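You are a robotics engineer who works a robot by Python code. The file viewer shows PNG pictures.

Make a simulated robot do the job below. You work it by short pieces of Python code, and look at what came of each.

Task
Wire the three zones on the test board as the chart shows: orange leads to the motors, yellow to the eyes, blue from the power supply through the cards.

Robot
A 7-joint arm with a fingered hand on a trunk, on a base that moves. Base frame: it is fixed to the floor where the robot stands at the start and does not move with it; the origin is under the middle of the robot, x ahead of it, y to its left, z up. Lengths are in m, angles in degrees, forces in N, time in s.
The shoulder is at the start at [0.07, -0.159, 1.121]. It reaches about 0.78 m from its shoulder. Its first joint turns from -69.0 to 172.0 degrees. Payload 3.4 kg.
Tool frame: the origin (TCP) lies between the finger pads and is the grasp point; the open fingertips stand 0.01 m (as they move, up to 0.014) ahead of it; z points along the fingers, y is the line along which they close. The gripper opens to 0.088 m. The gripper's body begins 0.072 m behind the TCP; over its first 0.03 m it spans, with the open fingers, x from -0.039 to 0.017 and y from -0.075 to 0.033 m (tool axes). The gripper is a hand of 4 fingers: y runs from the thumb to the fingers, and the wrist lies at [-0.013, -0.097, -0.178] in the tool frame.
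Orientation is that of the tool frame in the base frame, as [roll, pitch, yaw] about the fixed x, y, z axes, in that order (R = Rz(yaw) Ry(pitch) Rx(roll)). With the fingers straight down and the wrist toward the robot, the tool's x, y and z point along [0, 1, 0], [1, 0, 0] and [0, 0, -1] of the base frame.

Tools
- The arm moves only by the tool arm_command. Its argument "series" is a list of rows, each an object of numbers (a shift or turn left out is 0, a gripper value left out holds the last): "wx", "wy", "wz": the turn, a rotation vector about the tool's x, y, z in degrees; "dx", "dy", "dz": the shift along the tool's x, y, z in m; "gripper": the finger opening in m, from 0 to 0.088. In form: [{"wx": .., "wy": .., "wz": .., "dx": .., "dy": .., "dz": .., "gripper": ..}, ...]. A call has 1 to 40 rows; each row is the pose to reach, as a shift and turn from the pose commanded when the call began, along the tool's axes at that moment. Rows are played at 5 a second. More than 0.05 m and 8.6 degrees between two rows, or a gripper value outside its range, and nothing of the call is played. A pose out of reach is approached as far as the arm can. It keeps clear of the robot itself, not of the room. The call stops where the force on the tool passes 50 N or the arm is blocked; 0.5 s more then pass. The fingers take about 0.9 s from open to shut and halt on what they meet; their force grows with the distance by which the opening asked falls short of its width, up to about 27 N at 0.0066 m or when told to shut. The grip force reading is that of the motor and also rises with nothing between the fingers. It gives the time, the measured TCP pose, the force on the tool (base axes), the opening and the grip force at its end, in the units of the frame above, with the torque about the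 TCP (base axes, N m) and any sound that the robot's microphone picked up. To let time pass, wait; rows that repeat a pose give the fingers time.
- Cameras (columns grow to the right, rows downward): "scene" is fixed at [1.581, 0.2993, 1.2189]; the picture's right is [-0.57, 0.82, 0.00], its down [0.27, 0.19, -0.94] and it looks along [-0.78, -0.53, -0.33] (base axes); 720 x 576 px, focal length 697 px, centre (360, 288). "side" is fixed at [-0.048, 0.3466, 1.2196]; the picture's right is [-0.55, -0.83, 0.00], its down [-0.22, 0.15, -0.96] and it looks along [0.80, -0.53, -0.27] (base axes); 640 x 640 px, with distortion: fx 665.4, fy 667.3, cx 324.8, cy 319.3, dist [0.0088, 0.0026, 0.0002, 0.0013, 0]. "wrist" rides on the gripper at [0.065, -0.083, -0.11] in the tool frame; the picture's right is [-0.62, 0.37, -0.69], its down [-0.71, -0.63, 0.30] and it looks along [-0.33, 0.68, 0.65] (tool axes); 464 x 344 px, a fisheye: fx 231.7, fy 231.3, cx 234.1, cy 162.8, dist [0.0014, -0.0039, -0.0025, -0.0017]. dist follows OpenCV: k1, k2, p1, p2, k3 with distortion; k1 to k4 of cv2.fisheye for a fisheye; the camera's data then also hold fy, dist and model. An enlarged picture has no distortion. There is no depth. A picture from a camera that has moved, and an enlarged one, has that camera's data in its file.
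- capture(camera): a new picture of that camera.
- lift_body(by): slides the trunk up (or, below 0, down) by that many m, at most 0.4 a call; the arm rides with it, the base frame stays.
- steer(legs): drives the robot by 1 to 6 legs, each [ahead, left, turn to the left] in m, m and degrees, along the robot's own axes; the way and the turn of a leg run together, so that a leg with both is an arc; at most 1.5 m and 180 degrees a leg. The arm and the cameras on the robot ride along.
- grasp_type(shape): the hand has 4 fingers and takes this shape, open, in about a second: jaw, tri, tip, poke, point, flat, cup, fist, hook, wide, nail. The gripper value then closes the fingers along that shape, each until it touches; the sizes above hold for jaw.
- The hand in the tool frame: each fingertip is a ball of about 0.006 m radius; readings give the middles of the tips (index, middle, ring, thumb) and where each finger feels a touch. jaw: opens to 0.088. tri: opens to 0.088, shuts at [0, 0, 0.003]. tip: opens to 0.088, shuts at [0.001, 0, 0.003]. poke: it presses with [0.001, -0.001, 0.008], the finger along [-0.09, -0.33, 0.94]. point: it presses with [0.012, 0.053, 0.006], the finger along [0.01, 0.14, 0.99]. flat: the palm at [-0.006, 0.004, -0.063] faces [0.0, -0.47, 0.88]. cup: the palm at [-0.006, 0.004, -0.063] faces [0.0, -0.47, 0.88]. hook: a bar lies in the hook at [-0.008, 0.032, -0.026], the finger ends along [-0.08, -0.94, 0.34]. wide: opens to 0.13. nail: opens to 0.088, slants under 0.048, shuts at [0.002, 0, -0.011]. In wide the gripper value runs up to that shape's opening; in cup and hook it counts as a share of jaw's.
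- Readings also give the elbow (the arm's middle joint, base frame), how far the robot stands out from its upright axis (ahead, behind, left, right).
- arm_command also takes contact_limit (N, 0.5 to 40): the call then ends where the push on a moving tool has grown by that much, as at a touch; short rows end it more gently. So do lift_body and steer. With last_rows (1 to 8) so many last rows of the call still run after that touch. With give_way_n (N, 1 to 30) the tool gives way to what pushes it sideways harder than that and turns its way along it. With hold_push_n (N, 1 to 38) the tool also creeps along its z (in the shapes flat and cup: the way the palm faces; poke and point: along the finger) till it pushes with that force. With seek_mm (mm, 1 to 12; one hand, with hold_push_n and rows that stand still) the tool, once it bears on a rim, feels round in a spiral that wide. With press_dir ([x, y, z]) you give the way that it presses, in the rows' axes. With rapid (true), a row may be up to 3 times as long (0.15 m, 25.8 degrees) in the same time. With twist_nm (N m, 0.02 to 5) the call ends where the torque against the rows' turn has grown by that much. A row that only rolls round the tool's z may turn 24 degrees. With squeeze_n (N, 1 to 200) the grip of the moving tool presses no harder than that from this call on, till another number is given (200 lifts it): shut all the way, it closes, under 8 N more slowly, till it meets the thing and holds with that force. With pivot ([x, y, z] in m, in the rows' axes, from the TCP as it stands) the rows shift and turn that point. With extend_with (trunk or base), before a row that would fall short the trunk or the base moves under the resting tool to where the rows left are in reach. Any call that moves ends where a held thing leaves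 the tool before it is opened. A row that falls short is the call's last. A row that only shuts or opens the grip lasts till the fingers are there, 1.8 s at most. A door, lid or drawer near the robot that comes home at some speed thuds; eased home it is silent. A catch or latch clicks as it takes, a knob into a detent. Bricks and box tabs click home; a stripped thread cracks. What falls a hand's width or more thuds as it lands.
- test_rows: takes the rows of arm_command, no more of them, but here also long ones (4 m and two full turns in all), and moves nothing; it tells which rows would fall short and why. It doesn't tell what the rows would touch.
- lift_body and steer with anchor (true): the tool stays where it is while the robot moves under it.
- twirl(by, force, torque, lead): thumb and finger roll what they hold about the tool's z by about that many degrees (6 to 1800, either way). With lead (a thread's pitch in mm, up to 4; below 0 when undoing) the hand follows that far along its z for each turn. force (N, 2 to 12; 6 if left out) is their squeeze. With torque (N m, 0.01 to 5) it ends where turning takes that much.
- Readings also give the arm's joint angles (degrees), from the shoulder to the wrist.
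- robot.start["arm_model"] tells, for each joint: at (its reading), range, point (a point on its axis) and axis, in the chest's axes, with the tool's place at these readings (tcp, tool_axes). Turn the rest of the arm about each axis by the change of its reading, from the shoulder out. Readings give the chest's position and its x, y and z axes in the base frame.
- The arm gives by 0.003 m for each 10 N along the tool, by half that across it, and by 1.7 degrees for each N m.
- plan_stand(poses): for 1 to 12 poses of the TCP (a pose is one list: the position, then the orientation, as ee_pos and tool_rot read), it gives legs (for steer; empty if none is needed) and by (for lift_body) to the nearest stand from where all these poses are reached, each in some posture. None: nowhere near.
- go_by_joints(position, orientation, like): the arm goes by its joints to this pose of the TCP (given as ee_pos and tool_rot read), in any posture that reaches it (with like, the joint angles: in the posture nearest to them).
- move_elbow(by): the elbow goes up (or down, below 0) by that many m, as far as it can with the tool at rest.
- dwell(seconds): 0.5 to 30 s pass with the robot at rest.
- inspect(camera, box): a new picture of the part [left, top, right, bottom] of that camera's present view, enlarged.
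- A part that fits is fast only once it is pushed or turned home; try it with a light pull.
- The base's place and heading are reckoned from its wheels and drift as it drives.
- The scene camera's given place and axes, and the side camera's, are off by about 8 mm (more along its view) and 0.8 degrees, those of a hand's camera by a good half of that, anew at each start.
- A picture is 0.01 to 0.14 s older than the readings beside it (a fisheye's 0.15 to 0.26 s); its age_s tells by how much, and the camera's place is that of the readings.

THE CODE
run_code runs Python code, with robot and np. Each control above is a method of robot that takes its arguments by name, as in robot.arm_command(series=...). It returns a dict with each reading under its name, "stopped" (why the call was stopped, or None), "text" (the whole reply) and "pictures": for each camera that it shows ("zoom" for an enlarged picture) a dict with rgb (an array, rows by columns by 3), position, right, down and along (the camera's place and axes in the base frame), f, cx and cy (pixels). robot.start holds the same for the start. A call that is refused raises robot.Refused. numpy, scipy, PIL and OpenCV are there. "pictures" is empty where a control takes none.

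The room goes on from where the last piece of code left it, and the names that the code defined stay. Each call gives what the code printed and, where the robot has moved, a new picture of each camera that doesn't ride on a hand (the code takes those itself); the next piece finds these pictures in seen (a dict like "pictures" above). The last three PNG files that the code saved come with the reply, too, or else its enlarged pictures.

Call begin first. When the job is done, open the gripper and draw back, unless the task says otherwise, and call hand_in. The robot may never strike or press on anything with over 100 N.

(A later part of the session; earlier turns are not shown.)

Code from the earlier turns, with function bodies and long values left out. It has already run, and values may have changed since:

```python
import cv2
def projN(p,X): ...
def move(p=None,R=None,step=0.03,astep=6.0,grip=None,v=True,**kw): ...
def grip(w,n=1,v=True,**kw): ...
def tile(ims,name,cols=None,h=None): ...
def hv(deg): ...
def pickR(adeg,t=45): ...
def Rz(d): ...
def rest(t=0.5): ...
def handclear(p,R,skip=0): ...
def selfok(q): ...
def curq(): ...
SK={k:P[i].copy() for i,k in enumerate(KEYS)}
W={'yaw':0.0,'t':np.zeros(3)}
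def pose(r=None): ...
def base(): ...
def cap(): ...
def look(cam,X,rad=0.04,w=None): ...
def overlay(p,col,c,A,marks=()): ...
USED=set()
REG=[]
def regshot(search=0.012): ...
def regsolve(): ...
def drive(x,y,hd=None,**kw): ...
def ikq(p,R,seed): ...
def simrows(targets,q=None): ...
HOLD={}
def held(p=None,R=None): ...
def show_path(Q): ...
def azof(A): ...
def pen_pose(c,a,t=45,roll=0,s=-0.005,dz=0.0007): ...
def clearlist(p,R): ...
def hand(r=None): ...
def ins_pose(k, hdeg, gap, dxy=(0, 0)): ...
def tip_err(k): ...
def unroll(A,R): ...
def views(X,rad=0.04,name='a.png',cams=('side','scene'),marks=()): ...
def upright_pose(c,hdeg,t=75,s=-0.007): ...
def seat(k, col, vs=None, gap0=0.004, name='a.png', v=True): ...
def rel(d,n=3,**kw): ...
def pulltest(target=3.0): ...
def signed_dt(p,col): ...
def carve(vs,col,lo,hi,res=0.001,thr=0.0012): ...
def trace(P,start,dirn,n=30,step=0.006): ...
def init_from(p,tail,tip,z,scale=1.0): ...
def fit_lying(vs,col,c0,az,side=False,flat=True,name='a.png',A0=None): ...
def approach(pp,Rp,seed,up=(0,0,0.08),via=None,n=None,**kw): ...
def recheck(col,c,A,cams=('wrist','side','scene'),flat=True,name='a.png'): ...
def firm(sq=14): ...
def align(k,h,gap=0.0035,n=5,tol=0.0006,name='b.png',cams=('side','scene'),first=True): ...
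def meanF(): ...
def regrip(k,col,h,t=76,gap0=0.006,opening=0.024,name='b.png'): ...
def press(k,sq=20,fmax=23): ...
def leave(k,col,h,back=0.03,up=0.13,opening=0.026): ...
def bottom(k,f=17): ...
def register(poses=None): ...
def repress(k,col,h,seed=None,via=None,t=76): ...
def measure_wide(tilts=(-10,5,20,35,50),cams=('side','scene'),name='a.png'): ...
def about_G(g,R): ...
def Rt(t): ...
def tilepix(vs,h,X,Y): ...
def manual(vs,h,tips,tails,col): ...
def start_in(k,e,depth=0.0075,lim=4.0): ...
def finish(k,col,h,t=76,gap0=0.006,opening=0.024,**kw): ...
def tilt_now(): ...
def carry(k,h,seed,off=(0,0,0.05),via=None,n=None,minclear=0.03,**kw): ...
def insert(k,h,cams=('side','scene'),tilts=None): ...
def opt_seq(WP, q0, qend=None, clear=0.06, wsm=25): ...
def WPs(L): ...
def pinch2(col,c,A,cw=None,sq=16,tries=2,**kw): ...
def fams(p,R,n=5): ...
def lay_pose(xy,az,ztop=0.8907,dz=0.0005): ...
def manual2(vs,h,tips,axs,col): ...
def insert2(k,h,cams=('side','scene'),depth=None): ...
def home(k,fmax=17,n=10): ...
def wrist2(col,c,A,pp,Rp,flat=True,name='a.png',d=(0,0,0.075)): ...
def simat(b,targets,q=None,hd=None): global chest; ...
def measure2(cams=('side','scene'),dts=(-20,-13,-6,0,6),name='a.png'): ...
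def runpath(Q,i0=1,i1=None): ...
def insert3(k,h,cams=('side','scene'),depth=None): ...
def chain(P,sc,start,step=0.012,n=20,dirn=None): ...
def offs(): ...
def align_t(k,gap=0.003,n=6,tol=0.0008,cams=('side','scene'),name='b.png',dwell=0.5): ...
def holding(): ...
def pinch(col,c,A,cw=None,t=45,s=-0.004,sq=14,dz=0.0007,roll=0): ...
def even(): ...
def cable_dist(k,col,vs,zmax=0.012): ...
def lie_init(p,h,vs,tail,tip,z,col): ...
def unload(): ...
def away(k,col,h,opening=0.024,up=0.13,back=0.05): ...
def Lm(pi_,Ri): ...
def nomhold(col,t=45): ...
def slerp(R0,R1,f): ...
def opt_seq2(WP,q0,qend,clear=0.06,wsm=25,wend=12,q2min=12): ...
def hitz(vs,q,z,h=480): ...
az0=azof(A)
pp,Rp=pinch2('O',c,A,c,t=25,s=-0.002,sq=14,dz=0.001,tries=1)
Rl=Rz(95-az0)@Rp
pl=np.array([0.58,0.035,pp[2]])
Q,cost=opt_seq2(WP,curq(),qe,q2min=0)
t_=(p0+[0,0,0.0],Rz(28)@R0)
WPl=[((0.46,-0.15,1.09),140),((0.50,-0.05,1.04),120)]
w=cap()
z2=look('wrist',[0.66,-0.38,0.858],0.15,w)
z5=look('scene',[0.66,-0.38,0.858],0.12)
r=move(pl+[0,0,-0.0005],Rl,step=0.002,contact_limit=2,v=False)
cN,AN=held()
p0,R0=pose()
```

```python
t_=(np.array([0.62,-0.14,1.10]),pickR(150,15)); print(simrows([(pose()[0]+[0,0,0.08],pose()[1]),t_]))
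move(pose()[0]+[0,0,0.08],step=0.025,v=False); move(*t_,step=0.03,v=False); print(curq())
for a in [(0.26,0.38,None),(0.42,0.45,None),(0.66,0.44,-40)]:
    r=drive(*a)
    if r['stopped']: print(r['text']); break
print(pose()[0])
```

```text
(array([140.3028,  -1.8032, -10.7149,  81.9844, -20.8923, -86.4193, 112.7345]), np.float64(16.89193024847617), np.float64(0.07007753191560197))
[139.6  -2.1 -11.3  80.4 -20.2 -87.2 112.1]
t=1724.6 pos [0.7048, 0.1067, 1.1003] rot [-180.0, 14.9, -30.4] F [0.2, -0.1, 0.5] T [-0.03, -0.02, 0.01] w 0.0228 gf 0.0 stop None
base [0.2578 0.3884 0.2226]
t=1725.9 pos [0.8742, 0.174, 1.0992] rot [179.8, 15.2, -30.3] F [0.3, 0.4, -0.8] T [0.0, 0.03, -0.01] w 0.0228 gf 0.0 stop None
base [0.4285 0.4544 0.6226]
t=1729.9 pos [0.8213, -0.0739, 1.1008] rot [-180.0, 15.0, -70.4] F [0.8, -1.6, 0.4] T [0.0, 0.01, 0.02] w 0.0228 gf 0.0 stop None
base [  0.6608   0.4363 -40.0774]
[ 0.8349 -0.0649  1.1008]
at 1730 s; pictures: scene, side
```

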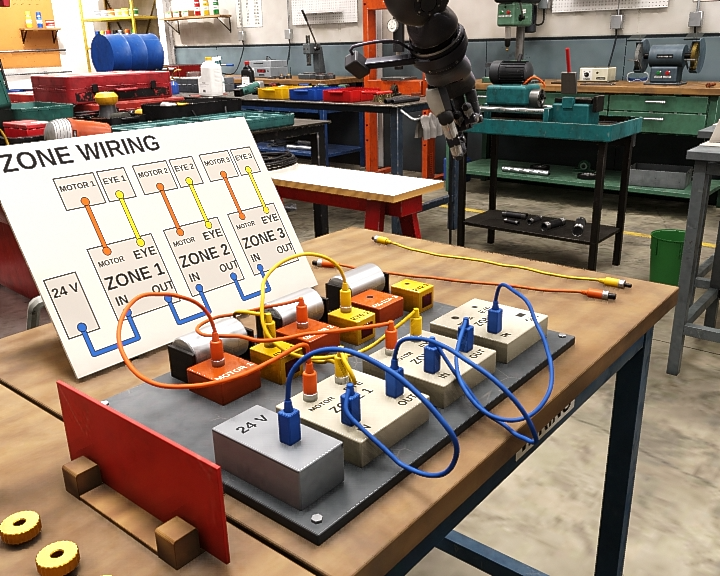

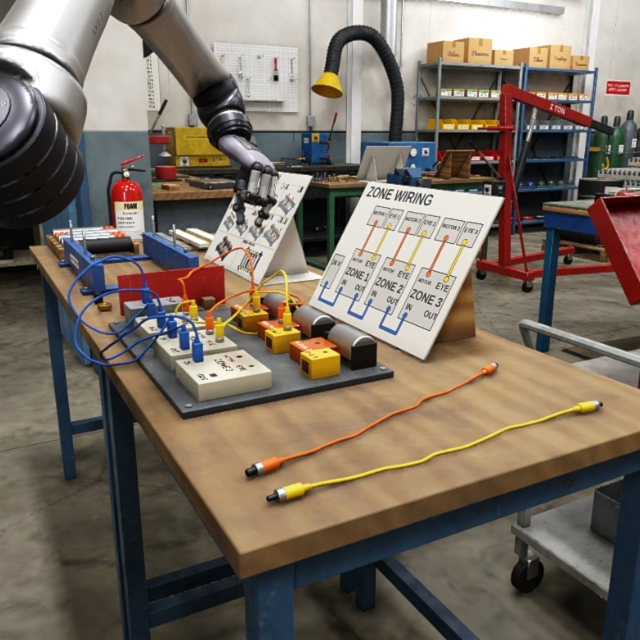

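```python
t_=(np.array([0.80,-0.11,1.02]),pickR(125,-15)); print(simrows([t_]))
move(*t_,step=0.025,v=False); rest(); w=cap()
free=[k for k in SK if k not in USED]; print(free,[projN(w,SK[k]).round(0).tolist() for k in free])
z=look('wrist',[0.81,-0.11,0.89],0.14,w); tile([overlay(z,None,None,None,[SK[k] for k in free])],'a.png',h=640)
```

```text
(array([141.7504, -13.1788, -20.805 , 113.2273, -34.6639, -28.5336, 132.7654]), np.float64(9.821178412209045), np.float64(0.12499222637263528))
['3OUT', '3M', '3E', 'M3', 'E3'] [[219.0, 325.0], [150.0, 294.0], [190.0, 280.0], [113.0, 176.0], [166.0, 182.0]]
at 1732 s; pictures: scene, side, a.png
```

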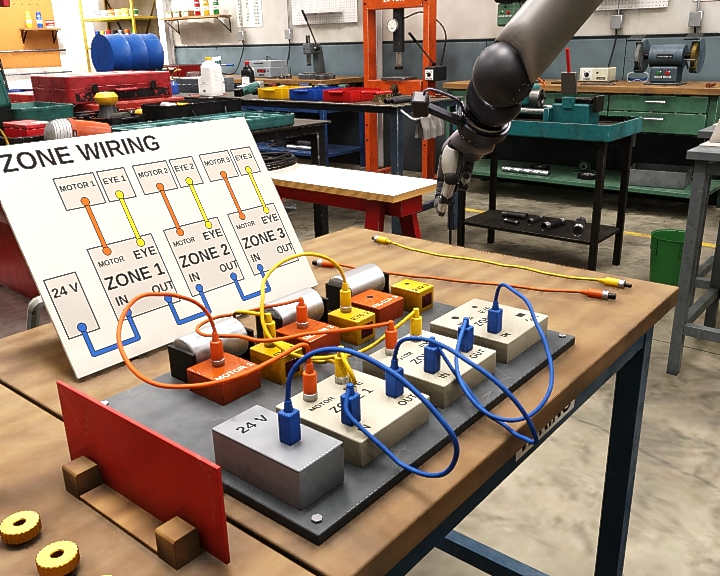

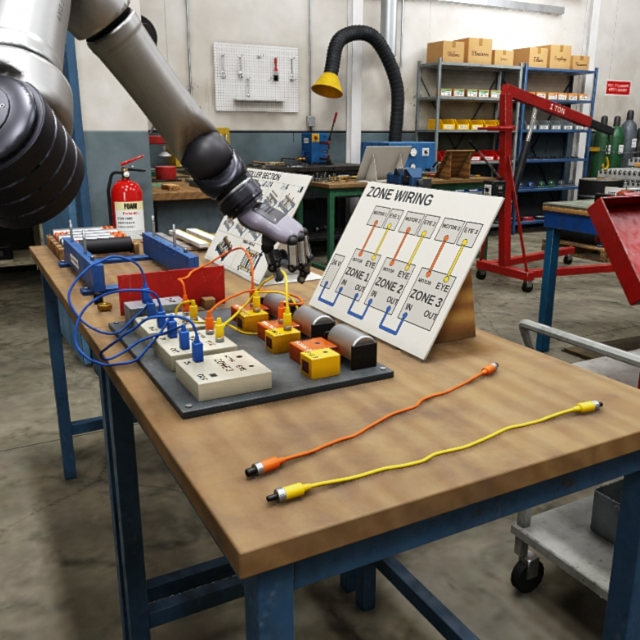

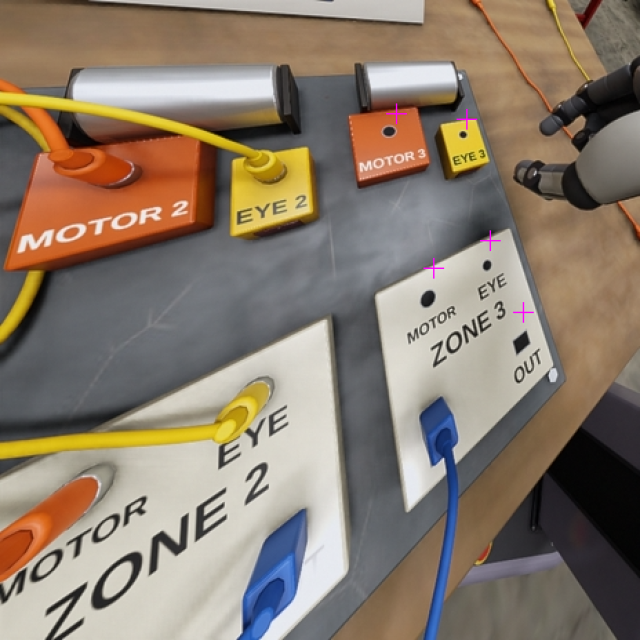

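```python
D=np.array([SK[k]-hitz([z],q,SK[k][2],640) for k,q in [('M3',(389,131)),('3M',(428,298)),('3E',(487,265)),('E3',(464,134))]]); print(D)
W['t']=W['t']+D.mean(0)*[1,1,0]; REG.clear()
n=regshot()
for p_,a_,t_ in [((0.77,-0.15,1.01),135,-10),((0.75,-0.14,1.0),115,-15),((0.73,-0.16,1.0),140,-5)]:
    print(simrows([(np.array(p_),pickR(a_,t_))])[1]); move(p_,pickR(a_,t_),step=0.025,v=False); n+=regshot()
print(n); regsolve(); print(base())
```

```text
[[-0.0098 -0.0166 -0.0004]
 [-0.009  -0.0171 -0.0003]
 [-0.0086 -0.0162 -0.0002]
 [-0.0079 -0.0157 -0.0004]]
12.390270614053673
13.10927209317965
14.110605081059248
15
reg n=15 yaw -0.49 shift [-1.3883  0.6488] med res 0.33
[  0.6528   0.4212 -40.2946]
at 1739 s; pictures: scene, side
```

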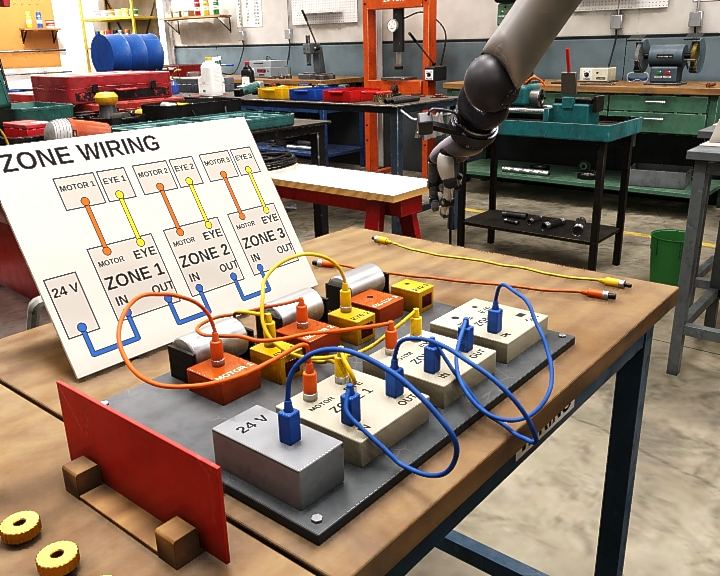

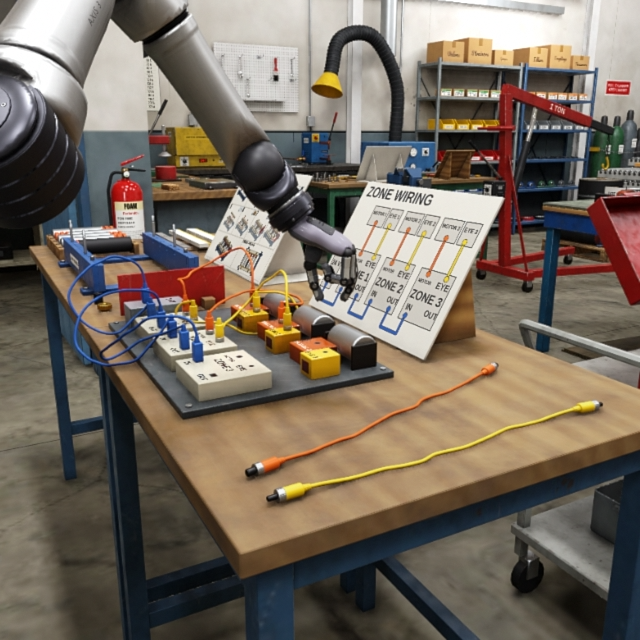

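```python
vs=views([0.578,0.028,0.858],0.04,name=None)
c,A=fit_lying(vs,'O',np.array([0.578,0.026,0.8578]),97,name='b.png'); print(c,azof(A))
pp,Rp=pen_pose(c,A[:,0],46,s=-0.004,dz=0.0002); print(clearlist(pp,Rp)); F=fams(pp,Rp)
nomhold('O',46)
for h in (-45,-55,-65):
    pi_,Ri=ins_pose('M3',h,-0.0105); print(h,handclear(pi_,Ri,2)); fams(pi_,Ri,3)
for h in (15,30,45,60):
    pi_,Ri=ins_pose('3M',h,-0.0105); print(h,handclear(pi_,Ri,2)); fams(pi_,Ri,3)
HOLD.clear()
```

```text
refine c [0.5773 0.0309 0.8576] a [-0.1008  0.9949  0.    ] az 95.8 baz -174.2 ['177/204', '196/235']
[0.5773 0.0309 0.8576] 95.78325487440593
[ 1.  1. 10. 23. 45. 10. 19. 29. 32. 46. 30. 44. 66. 50. 59. 81. 18. 51.]
    43 [113, 28, -18, 101, -28, -62, 108]
    33 [119, 57, 1, 101, 120, 81, -51]
    16 [107, 76, 28, 101, 104, 98, -44]
-45 (np.float64(0.008786977716739109), 2)
    42 [119, 21, -1, 102, 45, 49, 37]
    42 [105, 55, 37, 102, 31, 70, 6]
    18 [114, -4, -20, 102, 46, 31, 64]
-55 (np.float64(0.012133254819340128), 2)
    46 [116, 27, 10, 98, 56, 59, 27]
    38 [103, 49, 39, 98, 40, 77, 10]
-65 (np.float64(0.013646929337705291), 9)
    48 [113, 25, 14, 92, 67, 65, 25]
    32 [101, 44, 41, 92, 49, 82, 14]
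15 (np.float64(0.02262509234007693), 5)
    23 [121, 14, -22, 121, -38, 62, 69]
    23 [134, 57, -6, 121, -33, 36, 24]
    23 [107, 88, 37, 121, -2, 26, -33]
30 (np.float64(0.02262509234007693), 5)
    31 [135, 82, 7, 113, -29, 6, -9]
    31 [120, 17, -26, 113, -58, 63, 74]
    31 [123, 87, 22, 113, 12, 6, -53]
45 (np.float64(0.02262509234007693), 5)
    41 [128, 74, 11, 103, 27, -15, -68]
    41 [107, 83, 39, 103, -16, -14, -32]
    41 [118, 20, -26, 103, -76, 64, 79]
60 (np.float64(0.02262509234007693), 5)
    52 [110, 73, 32, 91, 0, -32, -50]
    52 [84, 79, 65, 91, -20, -34, -36]
    49 [116, 26, -22, 91, -97, 64, 84]
at 1739 s; pictures: b.png
```

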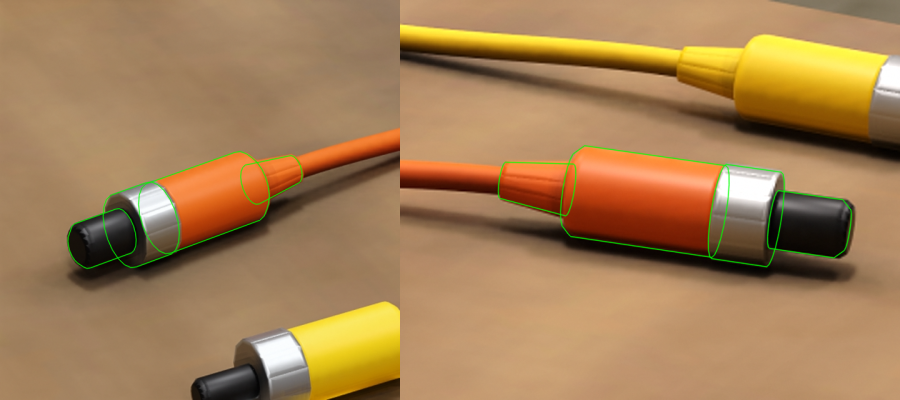

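```python
approach(pp,Rp,[113,28,-18,101,-28,-62,108],up=(0,0,0.07),via=[(0.66,-0.07,1.01)])
move(pp+[0,0,0.025],Rp,step=0.015,v=False)
c,A,cw=recheck('O',c,A)
pp,Rp=pen_pose(c,A[:,0],46,s=-0.004,dz=0.0002)
nomhold('O',46)
h=-55; pi_,Ri=ins_pose('M3',h,0.0)
qi=ikq(pi_,Ri,[112,35,20,98,52,66,20]); qe,mm,cl=simrows([(pi_+[0,0,0.05],Ri)],qi); print(qi.round(0),qe.round(0),mm)
q0,mm,_=simrows([(pp+[-0.002,0.02,0.015],Rp),(pp+[-0.02,0.11,0.04],Rp)]); print(q0.round(0),mm)
WP=WPs([((0.59,0.07,0.97),0.012,slerp(Rp,Ri,0.05),12),((0.64,-0.01,1.02),0.015,slerp(Rp,Ri,0.25),16),((0.70,-0.09,1.04),0.015,slerp(Rp,Ri,0.5),18),((0.76,-0.15,1.03),0.015,slerp(Rp,Ri,0.75),15),((0.815,-0.19,1.0),0.01,slerp(Rp,Ri,0.93),8),(pi_+[0,0,0.05],0.002,Ri,1)])
Q,cost=opt_seq2(WP,q0,qe); show_path(Q); print([round(float(selfok(q)),3) for q in Q])
HOLD.clear()
```

```text
target [109.  19. -25. 101. -14. -58.  97.] margin 34
path cost 2.4 clear 0.071 self 0.097
t=1741.4 pos [0.5726, 0.0287, 0.9309] rot [-179.5, 46.1, -83.3] F [0.8, -0.1, -0.1] T [-0.01, 0.01, -0.03] w 0.0228 gf 0.0 stop None
  q [122.8, 13.7, -31.1, 109.8, -14.5, -61.9, 93.4]
refine c [0.5772 0.0306 0.8576] a [-0.1111  0.9938  0.    ] az 96.4 baz -173.6 ['74/135', '170/200', '182/232']
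moved mm [-0.  -0.2 -0. ] wrist offset [-0.7 -0.3 -0.1]
[117.  33.  15.  99.  53.  64.  23.] [126.  34.  14. 104.  57.  65.  17.] 40.280538262860276
[119.   9. -26. 131. -13. -41. 101.] 13.489901203578029
seq cost 11.5 clear 0.043 self 0.060
[119.   9. -26. 131. -13. -41. 101.] [0.557 0.135 0.9  ] a [-0.11  0.99 -0.  ] y [-0.99 -0.11  0.  ] elbow [0.76 0.05 1.31]
[139.  11. -32. 126. -17. -56.  98.] [0.589 0.07  0.969] a [-0.08  0.99 -0.08] y [-0.99 -0.08 -0.09] elbow [0.71 0.08 1.39]
[154.  10. -34. 121. -16. -54.  90.] [ 0.639 -0.011  1.017] a [-0.12  0.93 -0.34] y [-0.92 -0.23 -0.32] elbow [0.67 0.12 1.44]
[158.   9. -35. 119.  -5. -32.  70.] [ 0.7   -0.093  1.036] a [-0.16  0.72 -0.67] y [-0.68 -0.57 -0.45] elbow [0.66 0.13 1.45]
[154.  10. -29. 122.  19.   4.  48.] [ 0.76  -0.152  1.028] a [-0.06  0.35 -0.93] y [-0.54 -0.8  -0.26] elbow [0.67 0.12 1.43]
[141.  16. -12. 116.  48.  36.  33.] [ 0.814 -0.19   0.999] a [-0.    0.07 -1.  ] y [-0.67 -0.74 -0.05] elbow [0.7  0.07 1.39]
[127.  30.  10. 104.  59.  62.  19.] [ 0.841 -0.205  0.973] a [ 0. -0. -1.] y [-0.82 -0.57  0.  ] elbow [0.68 0.02 1.33]
[0.1, 0.12, 0.074, 0.06, 0.076, 0.125, 0.177]
at 1743 s; pictures: scene, side, a.png
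```

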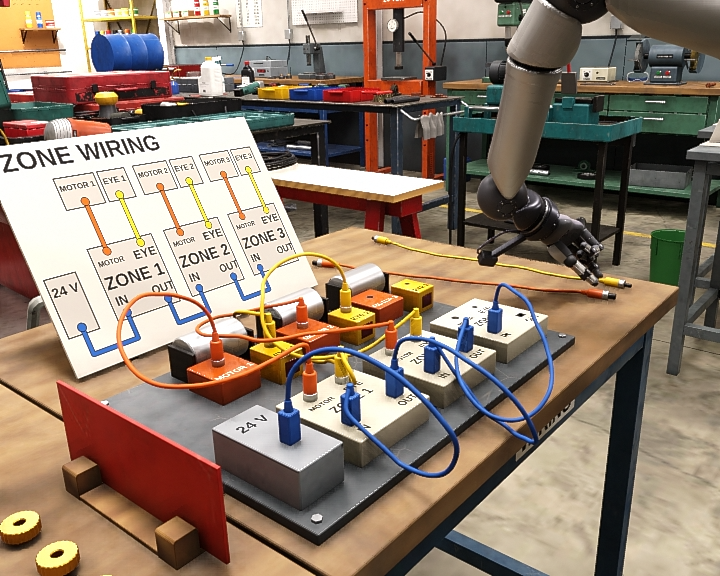

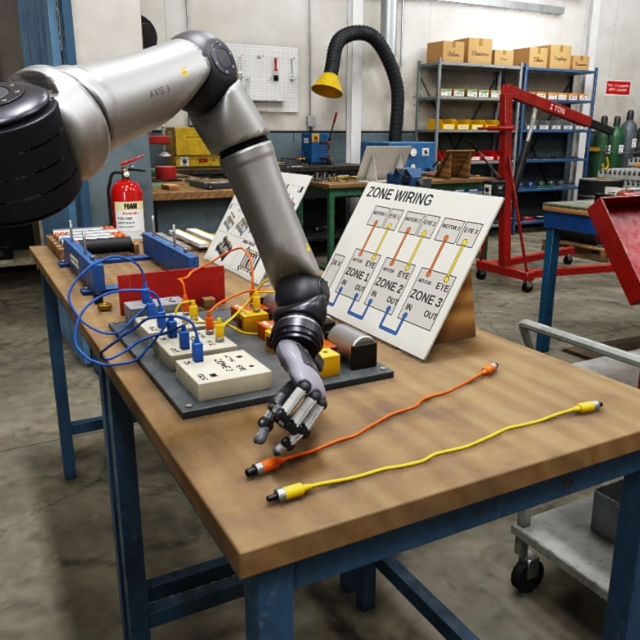

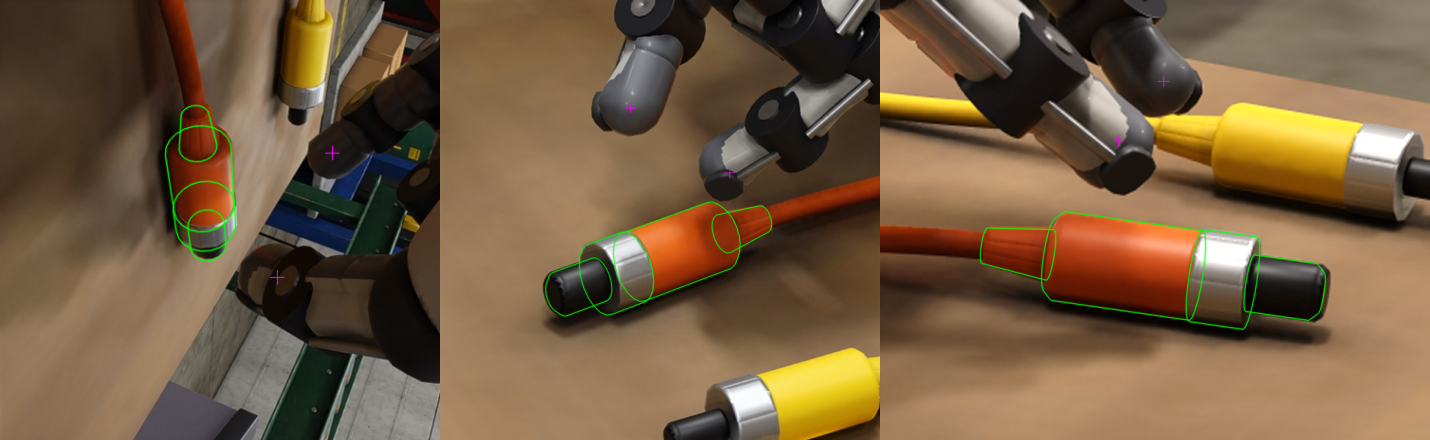

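```python
pp,Rp=pinch2('O',c,A,(c+cw)/2,t=46,s=-0.004,sq=15,dz=0.0002)
print(even())
if even():
    move(pp+[0,0.003,0.008],Rp,step=0.004,v=False); hand()
    move(pp+[-0.002,0.02,0.015],Rp,step=0.012,v=False); hand()
    if holding(): measure2(); print(offs())
    if holding() and abs(offs())<2.5: move(pp+[-0.02,0.11,0.04],Rp,step=0.012,v=False); hand()
```

```text
at pinch: err mm [ 0.7  0.4 -0.3] F [0.6, 0.0, 0.1] None []
   w 0.0085 gf 14.9 idx [3.6 9.3 4.1] thb [ -1.  -10.3   1.7] ['touch: [[0.0025, 0.0094, 0.0055], -, -, [-0.0007, -0.0067, 0.0025]]']
in hand c [ 0.2 -1.6  5.5] tilt 46.0 skew 0.1 b [-0.004  1.    -0.006]
False
at 1748 s; pictures: scene, side
```

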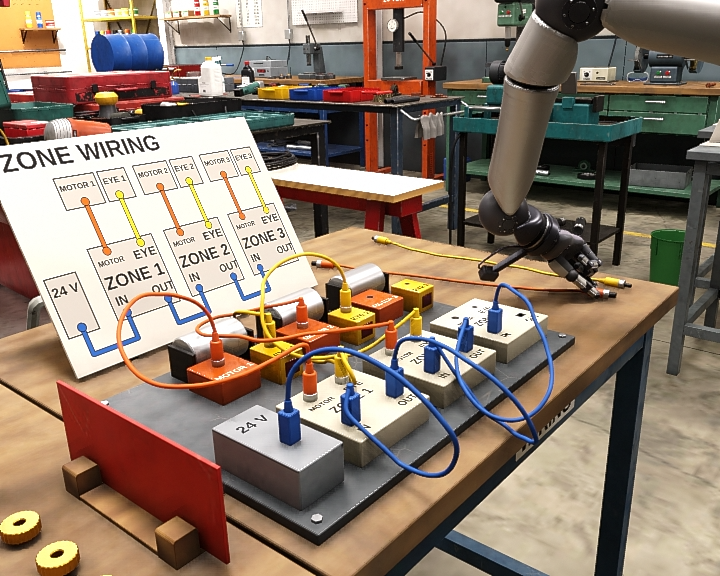

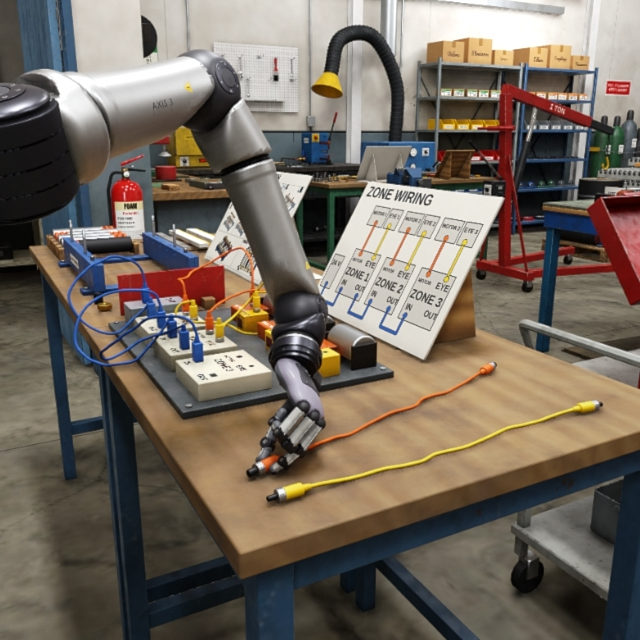

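```python
for i in range(3):
    grip(0.022,n=3,v=False); move(pp+[0,0,0.02],Rp,step=0.01,v=False)
    c,A,cw=recheck('O',c,A)
    pp,Rp=pinch2('O',c,A,(c+cw)/2,t=46,s=-0.004,sq=14,dz=0.0002,tries=1)
    print(even(), pose()[0]-pp, offs())
    if even(): break
if even():
    move(pp+[0,0.003,0.008],Rp,step=0.004,v=False); hand()
    move(pp+[-0.002,0.02,0.015],Rp,step=0.012,v=False); hand()
    if holding(): measure2(); print(offs())
    if holding() and abs(offs())<2.5: move(pp+[-0.02,0.11,0.04],Rp,step=0.012,v=False); hand()
```

```text
refine c [0.5777 0.0301 0.8577] a [-0.1643  0.9864  0.    ] az 99.5 baz -170.5 ['123/134', '146/170', '177/214']
moved mm [ 0.5 -0.6  0.1] wrist offset [-0.3  0.3 -0.1]
at pinch: err mm [-0.  -0.4 -0.2] F [-0.8, -0.2, 0.3] None ['touch: [-, -, -, [0.0027, -0.0209, 0.0106]]']
   w 0.0081 gf 6.3 idx [-0.4 10.2  4.2] thb [  0.2 -12.    1.2] ['touch: [[0.0006, 0.0078, 0.0037], -, -, [-0.0001, -0.007, 0.0019]]']
in hand c [-3.  -0.5  5.5] tilt 45.8 skew 0.1 b [ 0.002  1.    -0.   ]
True [ 0.0001 -0.0003 -0.0003] -0.1
   w 0.0090 gf 6.7 idx [-0.4 10.2  4.2] thb [  0.2 -12.    1.2] ['touch: [[0.0004, 0.0065, 0.0042], -, -, [0.0002, -0.0081, 0.0012]]']
   w 0.0090 gf 6.3 idx [-0.4 10.2  4.2] thb [  0.2 -12.    1.2] ['touch: [[0.0013, 0.0066, 0.0031], -, -, [-0.0001, -0.008, 0.002]]']
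[90, 284, 114, 285, 286, 283, 283, 282, 131, 282]
refine c [0.5763 0.049  0.8738] a [-0.1378  0.9904  0.0081] az 97.9 baz -172.1 ['138/145', '152/160']
in hand c [-2.6 -1.4  3.6] tilt 45.6 skew -1.4 b [-0.016  1.     0.019]
   w 0.0090 gf 6.5 idx [-0.4 10.2  4.2] thb [  0.2 -12.    1.2] ['touch: [[0.0014, 0.0064, 0.0041], -, -, [0.0002, -0.0082, 0.0018]]']
-1.1
   w 0.0080 gf 6.2 idx [1.2 9.8 4.2] thb [  0.5 -12.    3.3] ['touch: [[0.001, 0.0056, 0.0033], -, -, [0.0003, -0.0083, 0.003]]']
at 1761 s; pictures: scene, side, a.png
```

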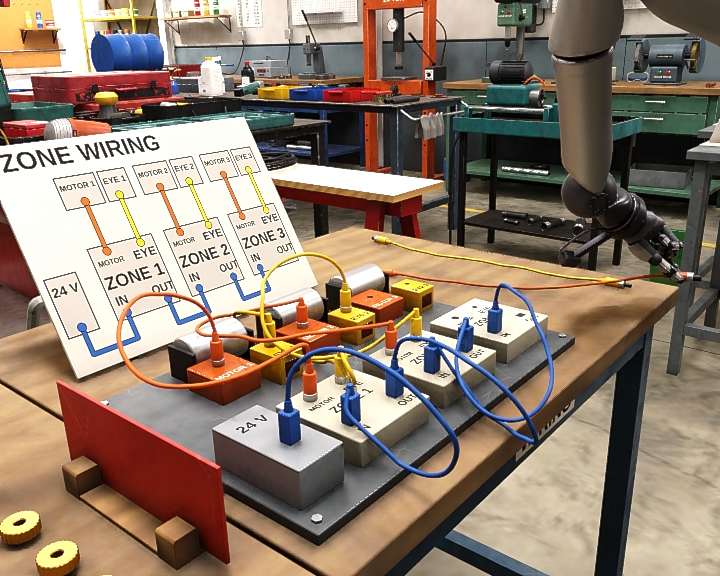

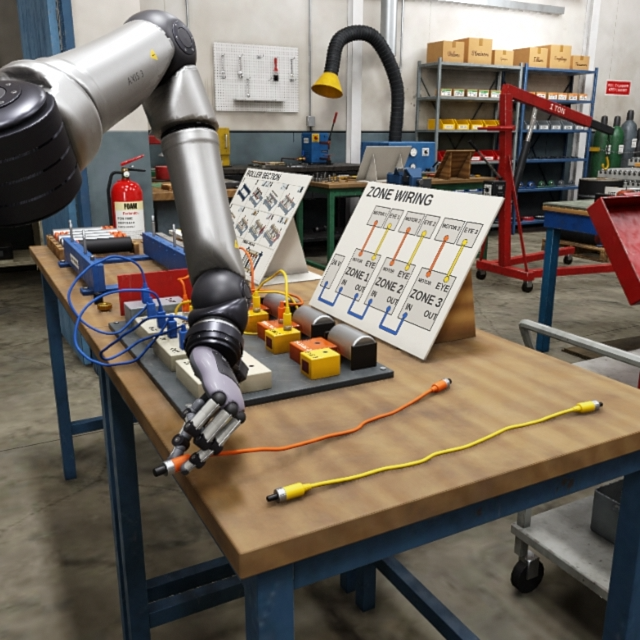

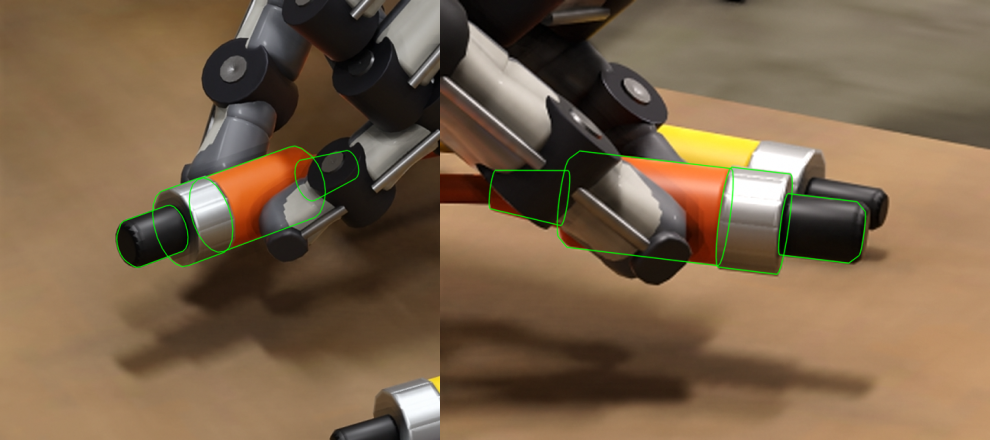

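```python
runpath(Q,1,4); hand()
if holding(): runpath(Q,4); hand()
if holding():
    c,A=measure2(dts=(-20,-10,0,10)); print(offs(),tilt_now()); tip_err('M3')
```

```text
t=1764.7 pos [0.6966, -0.0865, 1.0386] rot [-153.2, -2.5, -50.8] F [0.7, -0.5, 0.2] T [0.01, -0.01, 0.0] w 0.0092 gf 6.9 stop None
  q [158.2, 7.8, -34.9, 118.7, -4.0, -32.7, 69.7]
   w 0.0092 gf 6.9 idx [1.7 9.9 3.7] thb [ -0.4 -12.6   2.4] ['touch: [[0.0007, 0.0067, 0.003], -, -, [-0.0001, -0.0069, 0.0021]]']
t=1769.0 pos [0.839, -0.1982, 0.973] rot [-179.9, -43.8, -54.5] F [0.2, 0.1, 0.0] T [-0.04, -0.03, 0.04] w 0.0087 gf 6.7 stop None
  q [127.8, 29.4, 9.4, 104.1, 59.8, 61.3, 19.5]
   w 0.0087 gf 6.7 idx [ 0.  10.1  3.2] thb [ -0.1 -12.    2.3] ['touch: [[0.0006, 0.0065, 0.0036], -, -, [-0.0007, -0.0069, 0.0033]]']
[108, 189, 195, 146, 188, 107, 182]
refine c [ 0.8424 -0.2068  0.9693] a [-0.0361  0.138  -0.9898] az 104.7 baz -145.2 ['87/100', '120/129']
in hand c [-1.1  0.2  3.7] tilt 38.4 skew -2.8 b [-0.037  0.999  0.031]
   w 0.0088 gf 6.4 idx [ 0.  10.1  3.2] thb [ -0.1 -12.    2.3] ['touch: [[0.0009, 0.0066, 0.0024], -, -, [0.0005, -0.0067, 0.0028]]']
0.3 38.405519543901676
tip-socket mm [-0.8  3.3 53.5] lean deg [-2.1  7.9]
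at 1770 s; pictures: scene, side, a.png
```

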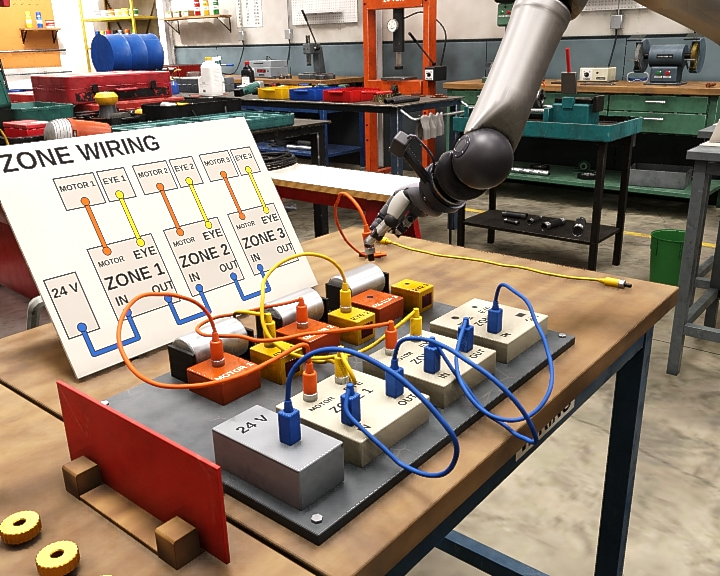

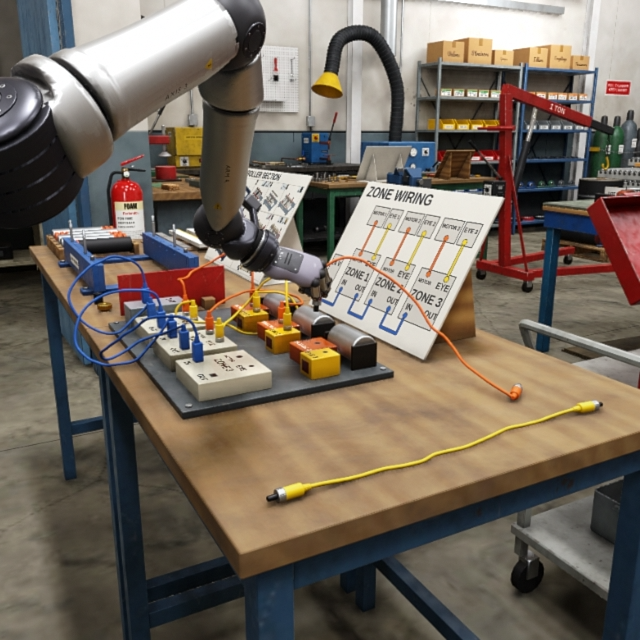

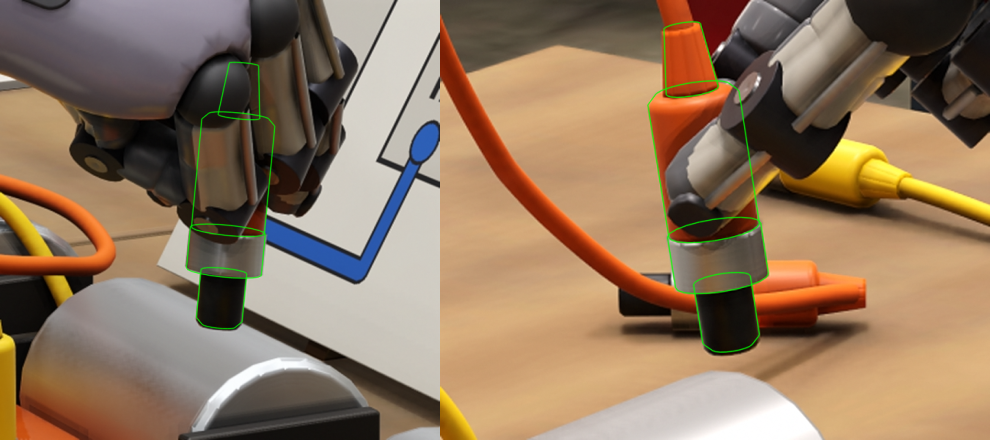

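```python
cl={h:handclear(*ins_pose('M3',h,-0.0105),2) for h in (-45,-55,-65,-75)}; print(cl)
h=-55 if cl[-55][0]>0.006 else -65
pi_,Ri=ins_pose('M3',h,0.025); move(pi_,Ri,step=0.012,astep=4,v=False); hand()
gap=insert3('M3',h); print(gap)
```

```text
{-45: (np.float64(0.006021823227355125), 9), -55: (np.float64(0.006021823227355125), 9), -65: (np.float64(0.006021823227355125), 9), -75: (np.float64(0.0064254132556494665), 9)}
   w 0.0088 gf 6.0 idx [ 0.  10.1  3.2] thb [ -0.1 -12.    2.3] ['touch: [[0.0003, 0.0071, 0.0021], -, -, [0.0001, -0.0064, 0.0021]]']
hand clearance at depth (np.float64(0.006021823227355125), 9)
5.0 ['69/76', '151/160'] tip-socket mm [1.6 0.5 9.3] lean deg [2.9 0.9] 
4.9 ['72/81', '138/151'] tip-socket mm [ 0.2 -0.1  5.1] lean deg [-1.1  0. ] 
in hand c [-1.5  0.4  6.4] tilt 38.6 skew -4.5 b [-0.061  0.997  0.05 ]
   w 0.0088 gf 6.3 idx [ 0.  10.1  3.2] thb [ -0.1 -12.    2.3] ['touch: [[0.0011, 0.0071, 0.0034], -, -, [0.0004, -0.0068, 0.0031]]']
dz -9.4 F [-0.1, 0.4, 1.3] stop None
   w 0.0090 gf 12.8 idx [0.4 9.8 4. ] thb [  0.7 -10.7   1.9] ['touch: [[0.0012, 0.0071, 0.0028], -, -, [-0.0001, -0.0068, 0.0026]]']
z 0.9171 F [-0.48, -0.99, 4.09] gf 14.0 tips [[1.2, 8.6, 3.3], [0.7, -10.7, 1.9]] 
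z 0.9154 F [-0.16, -0.55, 4.78] gf 13.8 tips [[1.2, 8.6, 3.3], [0.3, -10.6, 1.6]] 
z 0.9142 F [-0.25, -0.95, 5.86] gf 14.3 tips [[1.2, 8.6, 3.3], [0.7, -11.3, 2.1]] 
estimated depth mm 7.0
seat M3 gap mm [0.  0.  5.1] lean [-1.6  0.5] score 171
0.005109020349692184
at 1780 s; pictures: scene, side, b.png, a.png
```

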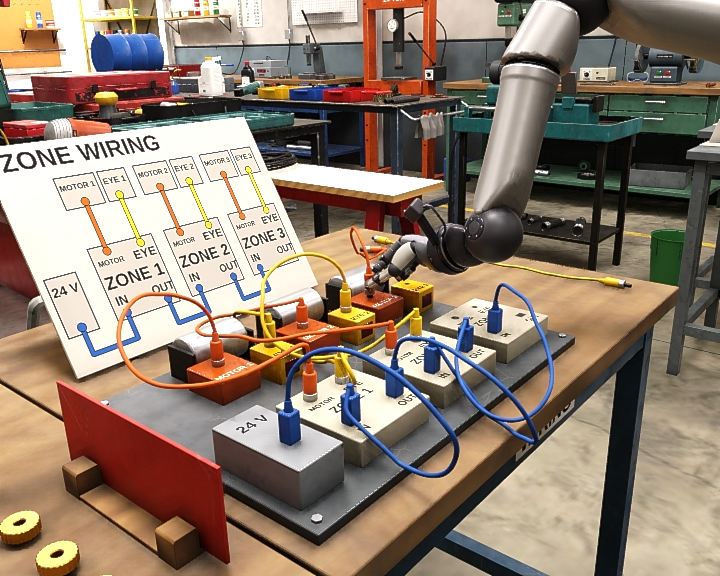

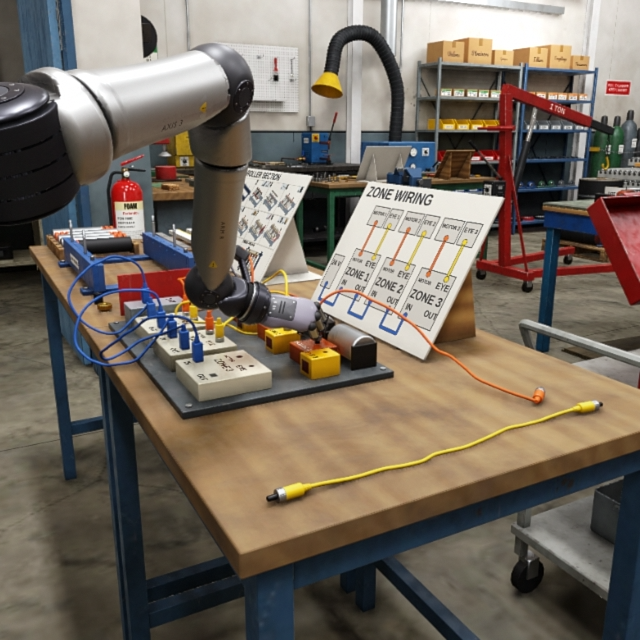

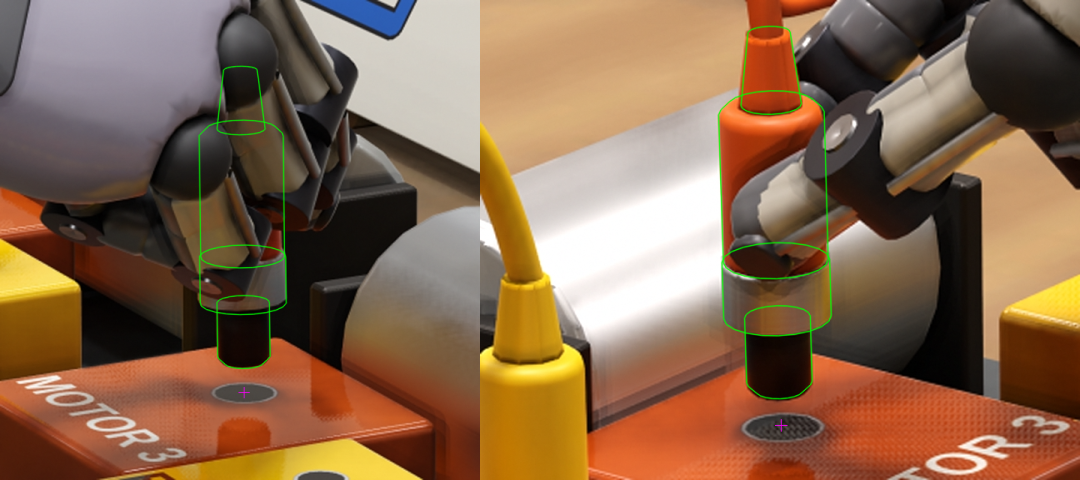

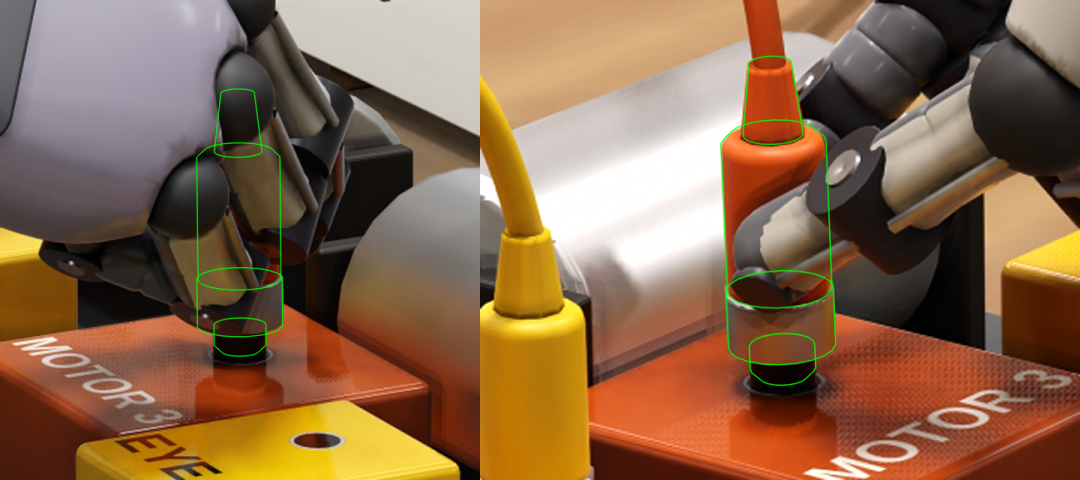

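```python
grip(0.0,n=2,squeeze_n=20,v=False); hand()
sn=home('M3'); print(sn); hand()
c,A,gap=seat('M3','O',gap0=0.001)
if sn and gap<0.0005:
    unload(); grip(0.021,n=2,v=False); p0,R0=pose()
    move(p0-hv(h)*0.015+[0,0,0.012],step=0.008,v=False)
    print(away('M3','O',h,opening=0.022,up=0.11,back=0.04))
    vs=views([0.55,-0.39,0.858],0.06,name='a.png')
```

```text
w 0.0086 gf 20.3 idx [1.2 8.6 3.3] thb [  0.6 -10.1   2.1] ['touch: [[0.001, 0.0077, 0.0038], -, -, [0.0005, -0.0072, 0.0016]]']
z 0.9131 F [-0.82, -0.82, 8.86] gf 20.1 tips [[1.2, 8.6, 3.3], [2.0, -9.9, 2.1]] 
z 0.9120 F [-0.29, -0.84, 10.29] gf 20.2 tips [[2.1, 9.4, 3.0], [2.0, -9.9, 2.1]] 
z 0.9079 F [-0.31, -0.07, 9.87] gf 19.9 tips [[2.1, 9.4, 3.0], [2.0, -9.9, 2.1]] ['heard: snap']
z 0.9088 F [-0.61, -0.03, 10.2] gf 20.2 tips [[2.1, 9.4, 3.0], [1.2, -9.9, 1.6]] 
z 0.9085 F [-0.77, -0.18, 11.93] gf 19.5 tips [[2.1, 9.4, 3.0], [1.8, -9.8, 1.9]] 
True
   w 0.0082 gf 19.5 idx [2.1 9.4 3. ] thb [ 1.8 -9.8  1.9] ['touch: [[0.0018, 0.0072, 0.003], -, -, [0.0009, -0.0071, 0.0022]]']
seat M3 gap mm [-0.4 -0.1 -0.4] lean [-2.1 -0.3] score 155
z 0.9090 F [-0.18, 0.98, 7.72] gf 20.2 tips [[2.1, 9.4, 3.0], [1.4, -10.8, 1.4]] 
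z 0.9083 F [-0.46, 0.46, 5.35] gf 20.1 tips [[1.0, 9.2, 3.0], [1.4, -10.8, 1.4]] 
seat M3 gap mm [-0.1  0.1 -0.5] lean [-0.7  0.4] score 290
-0.00045009302195553325
at 1795 s; pictures: scene, side, b.png, a.png
```

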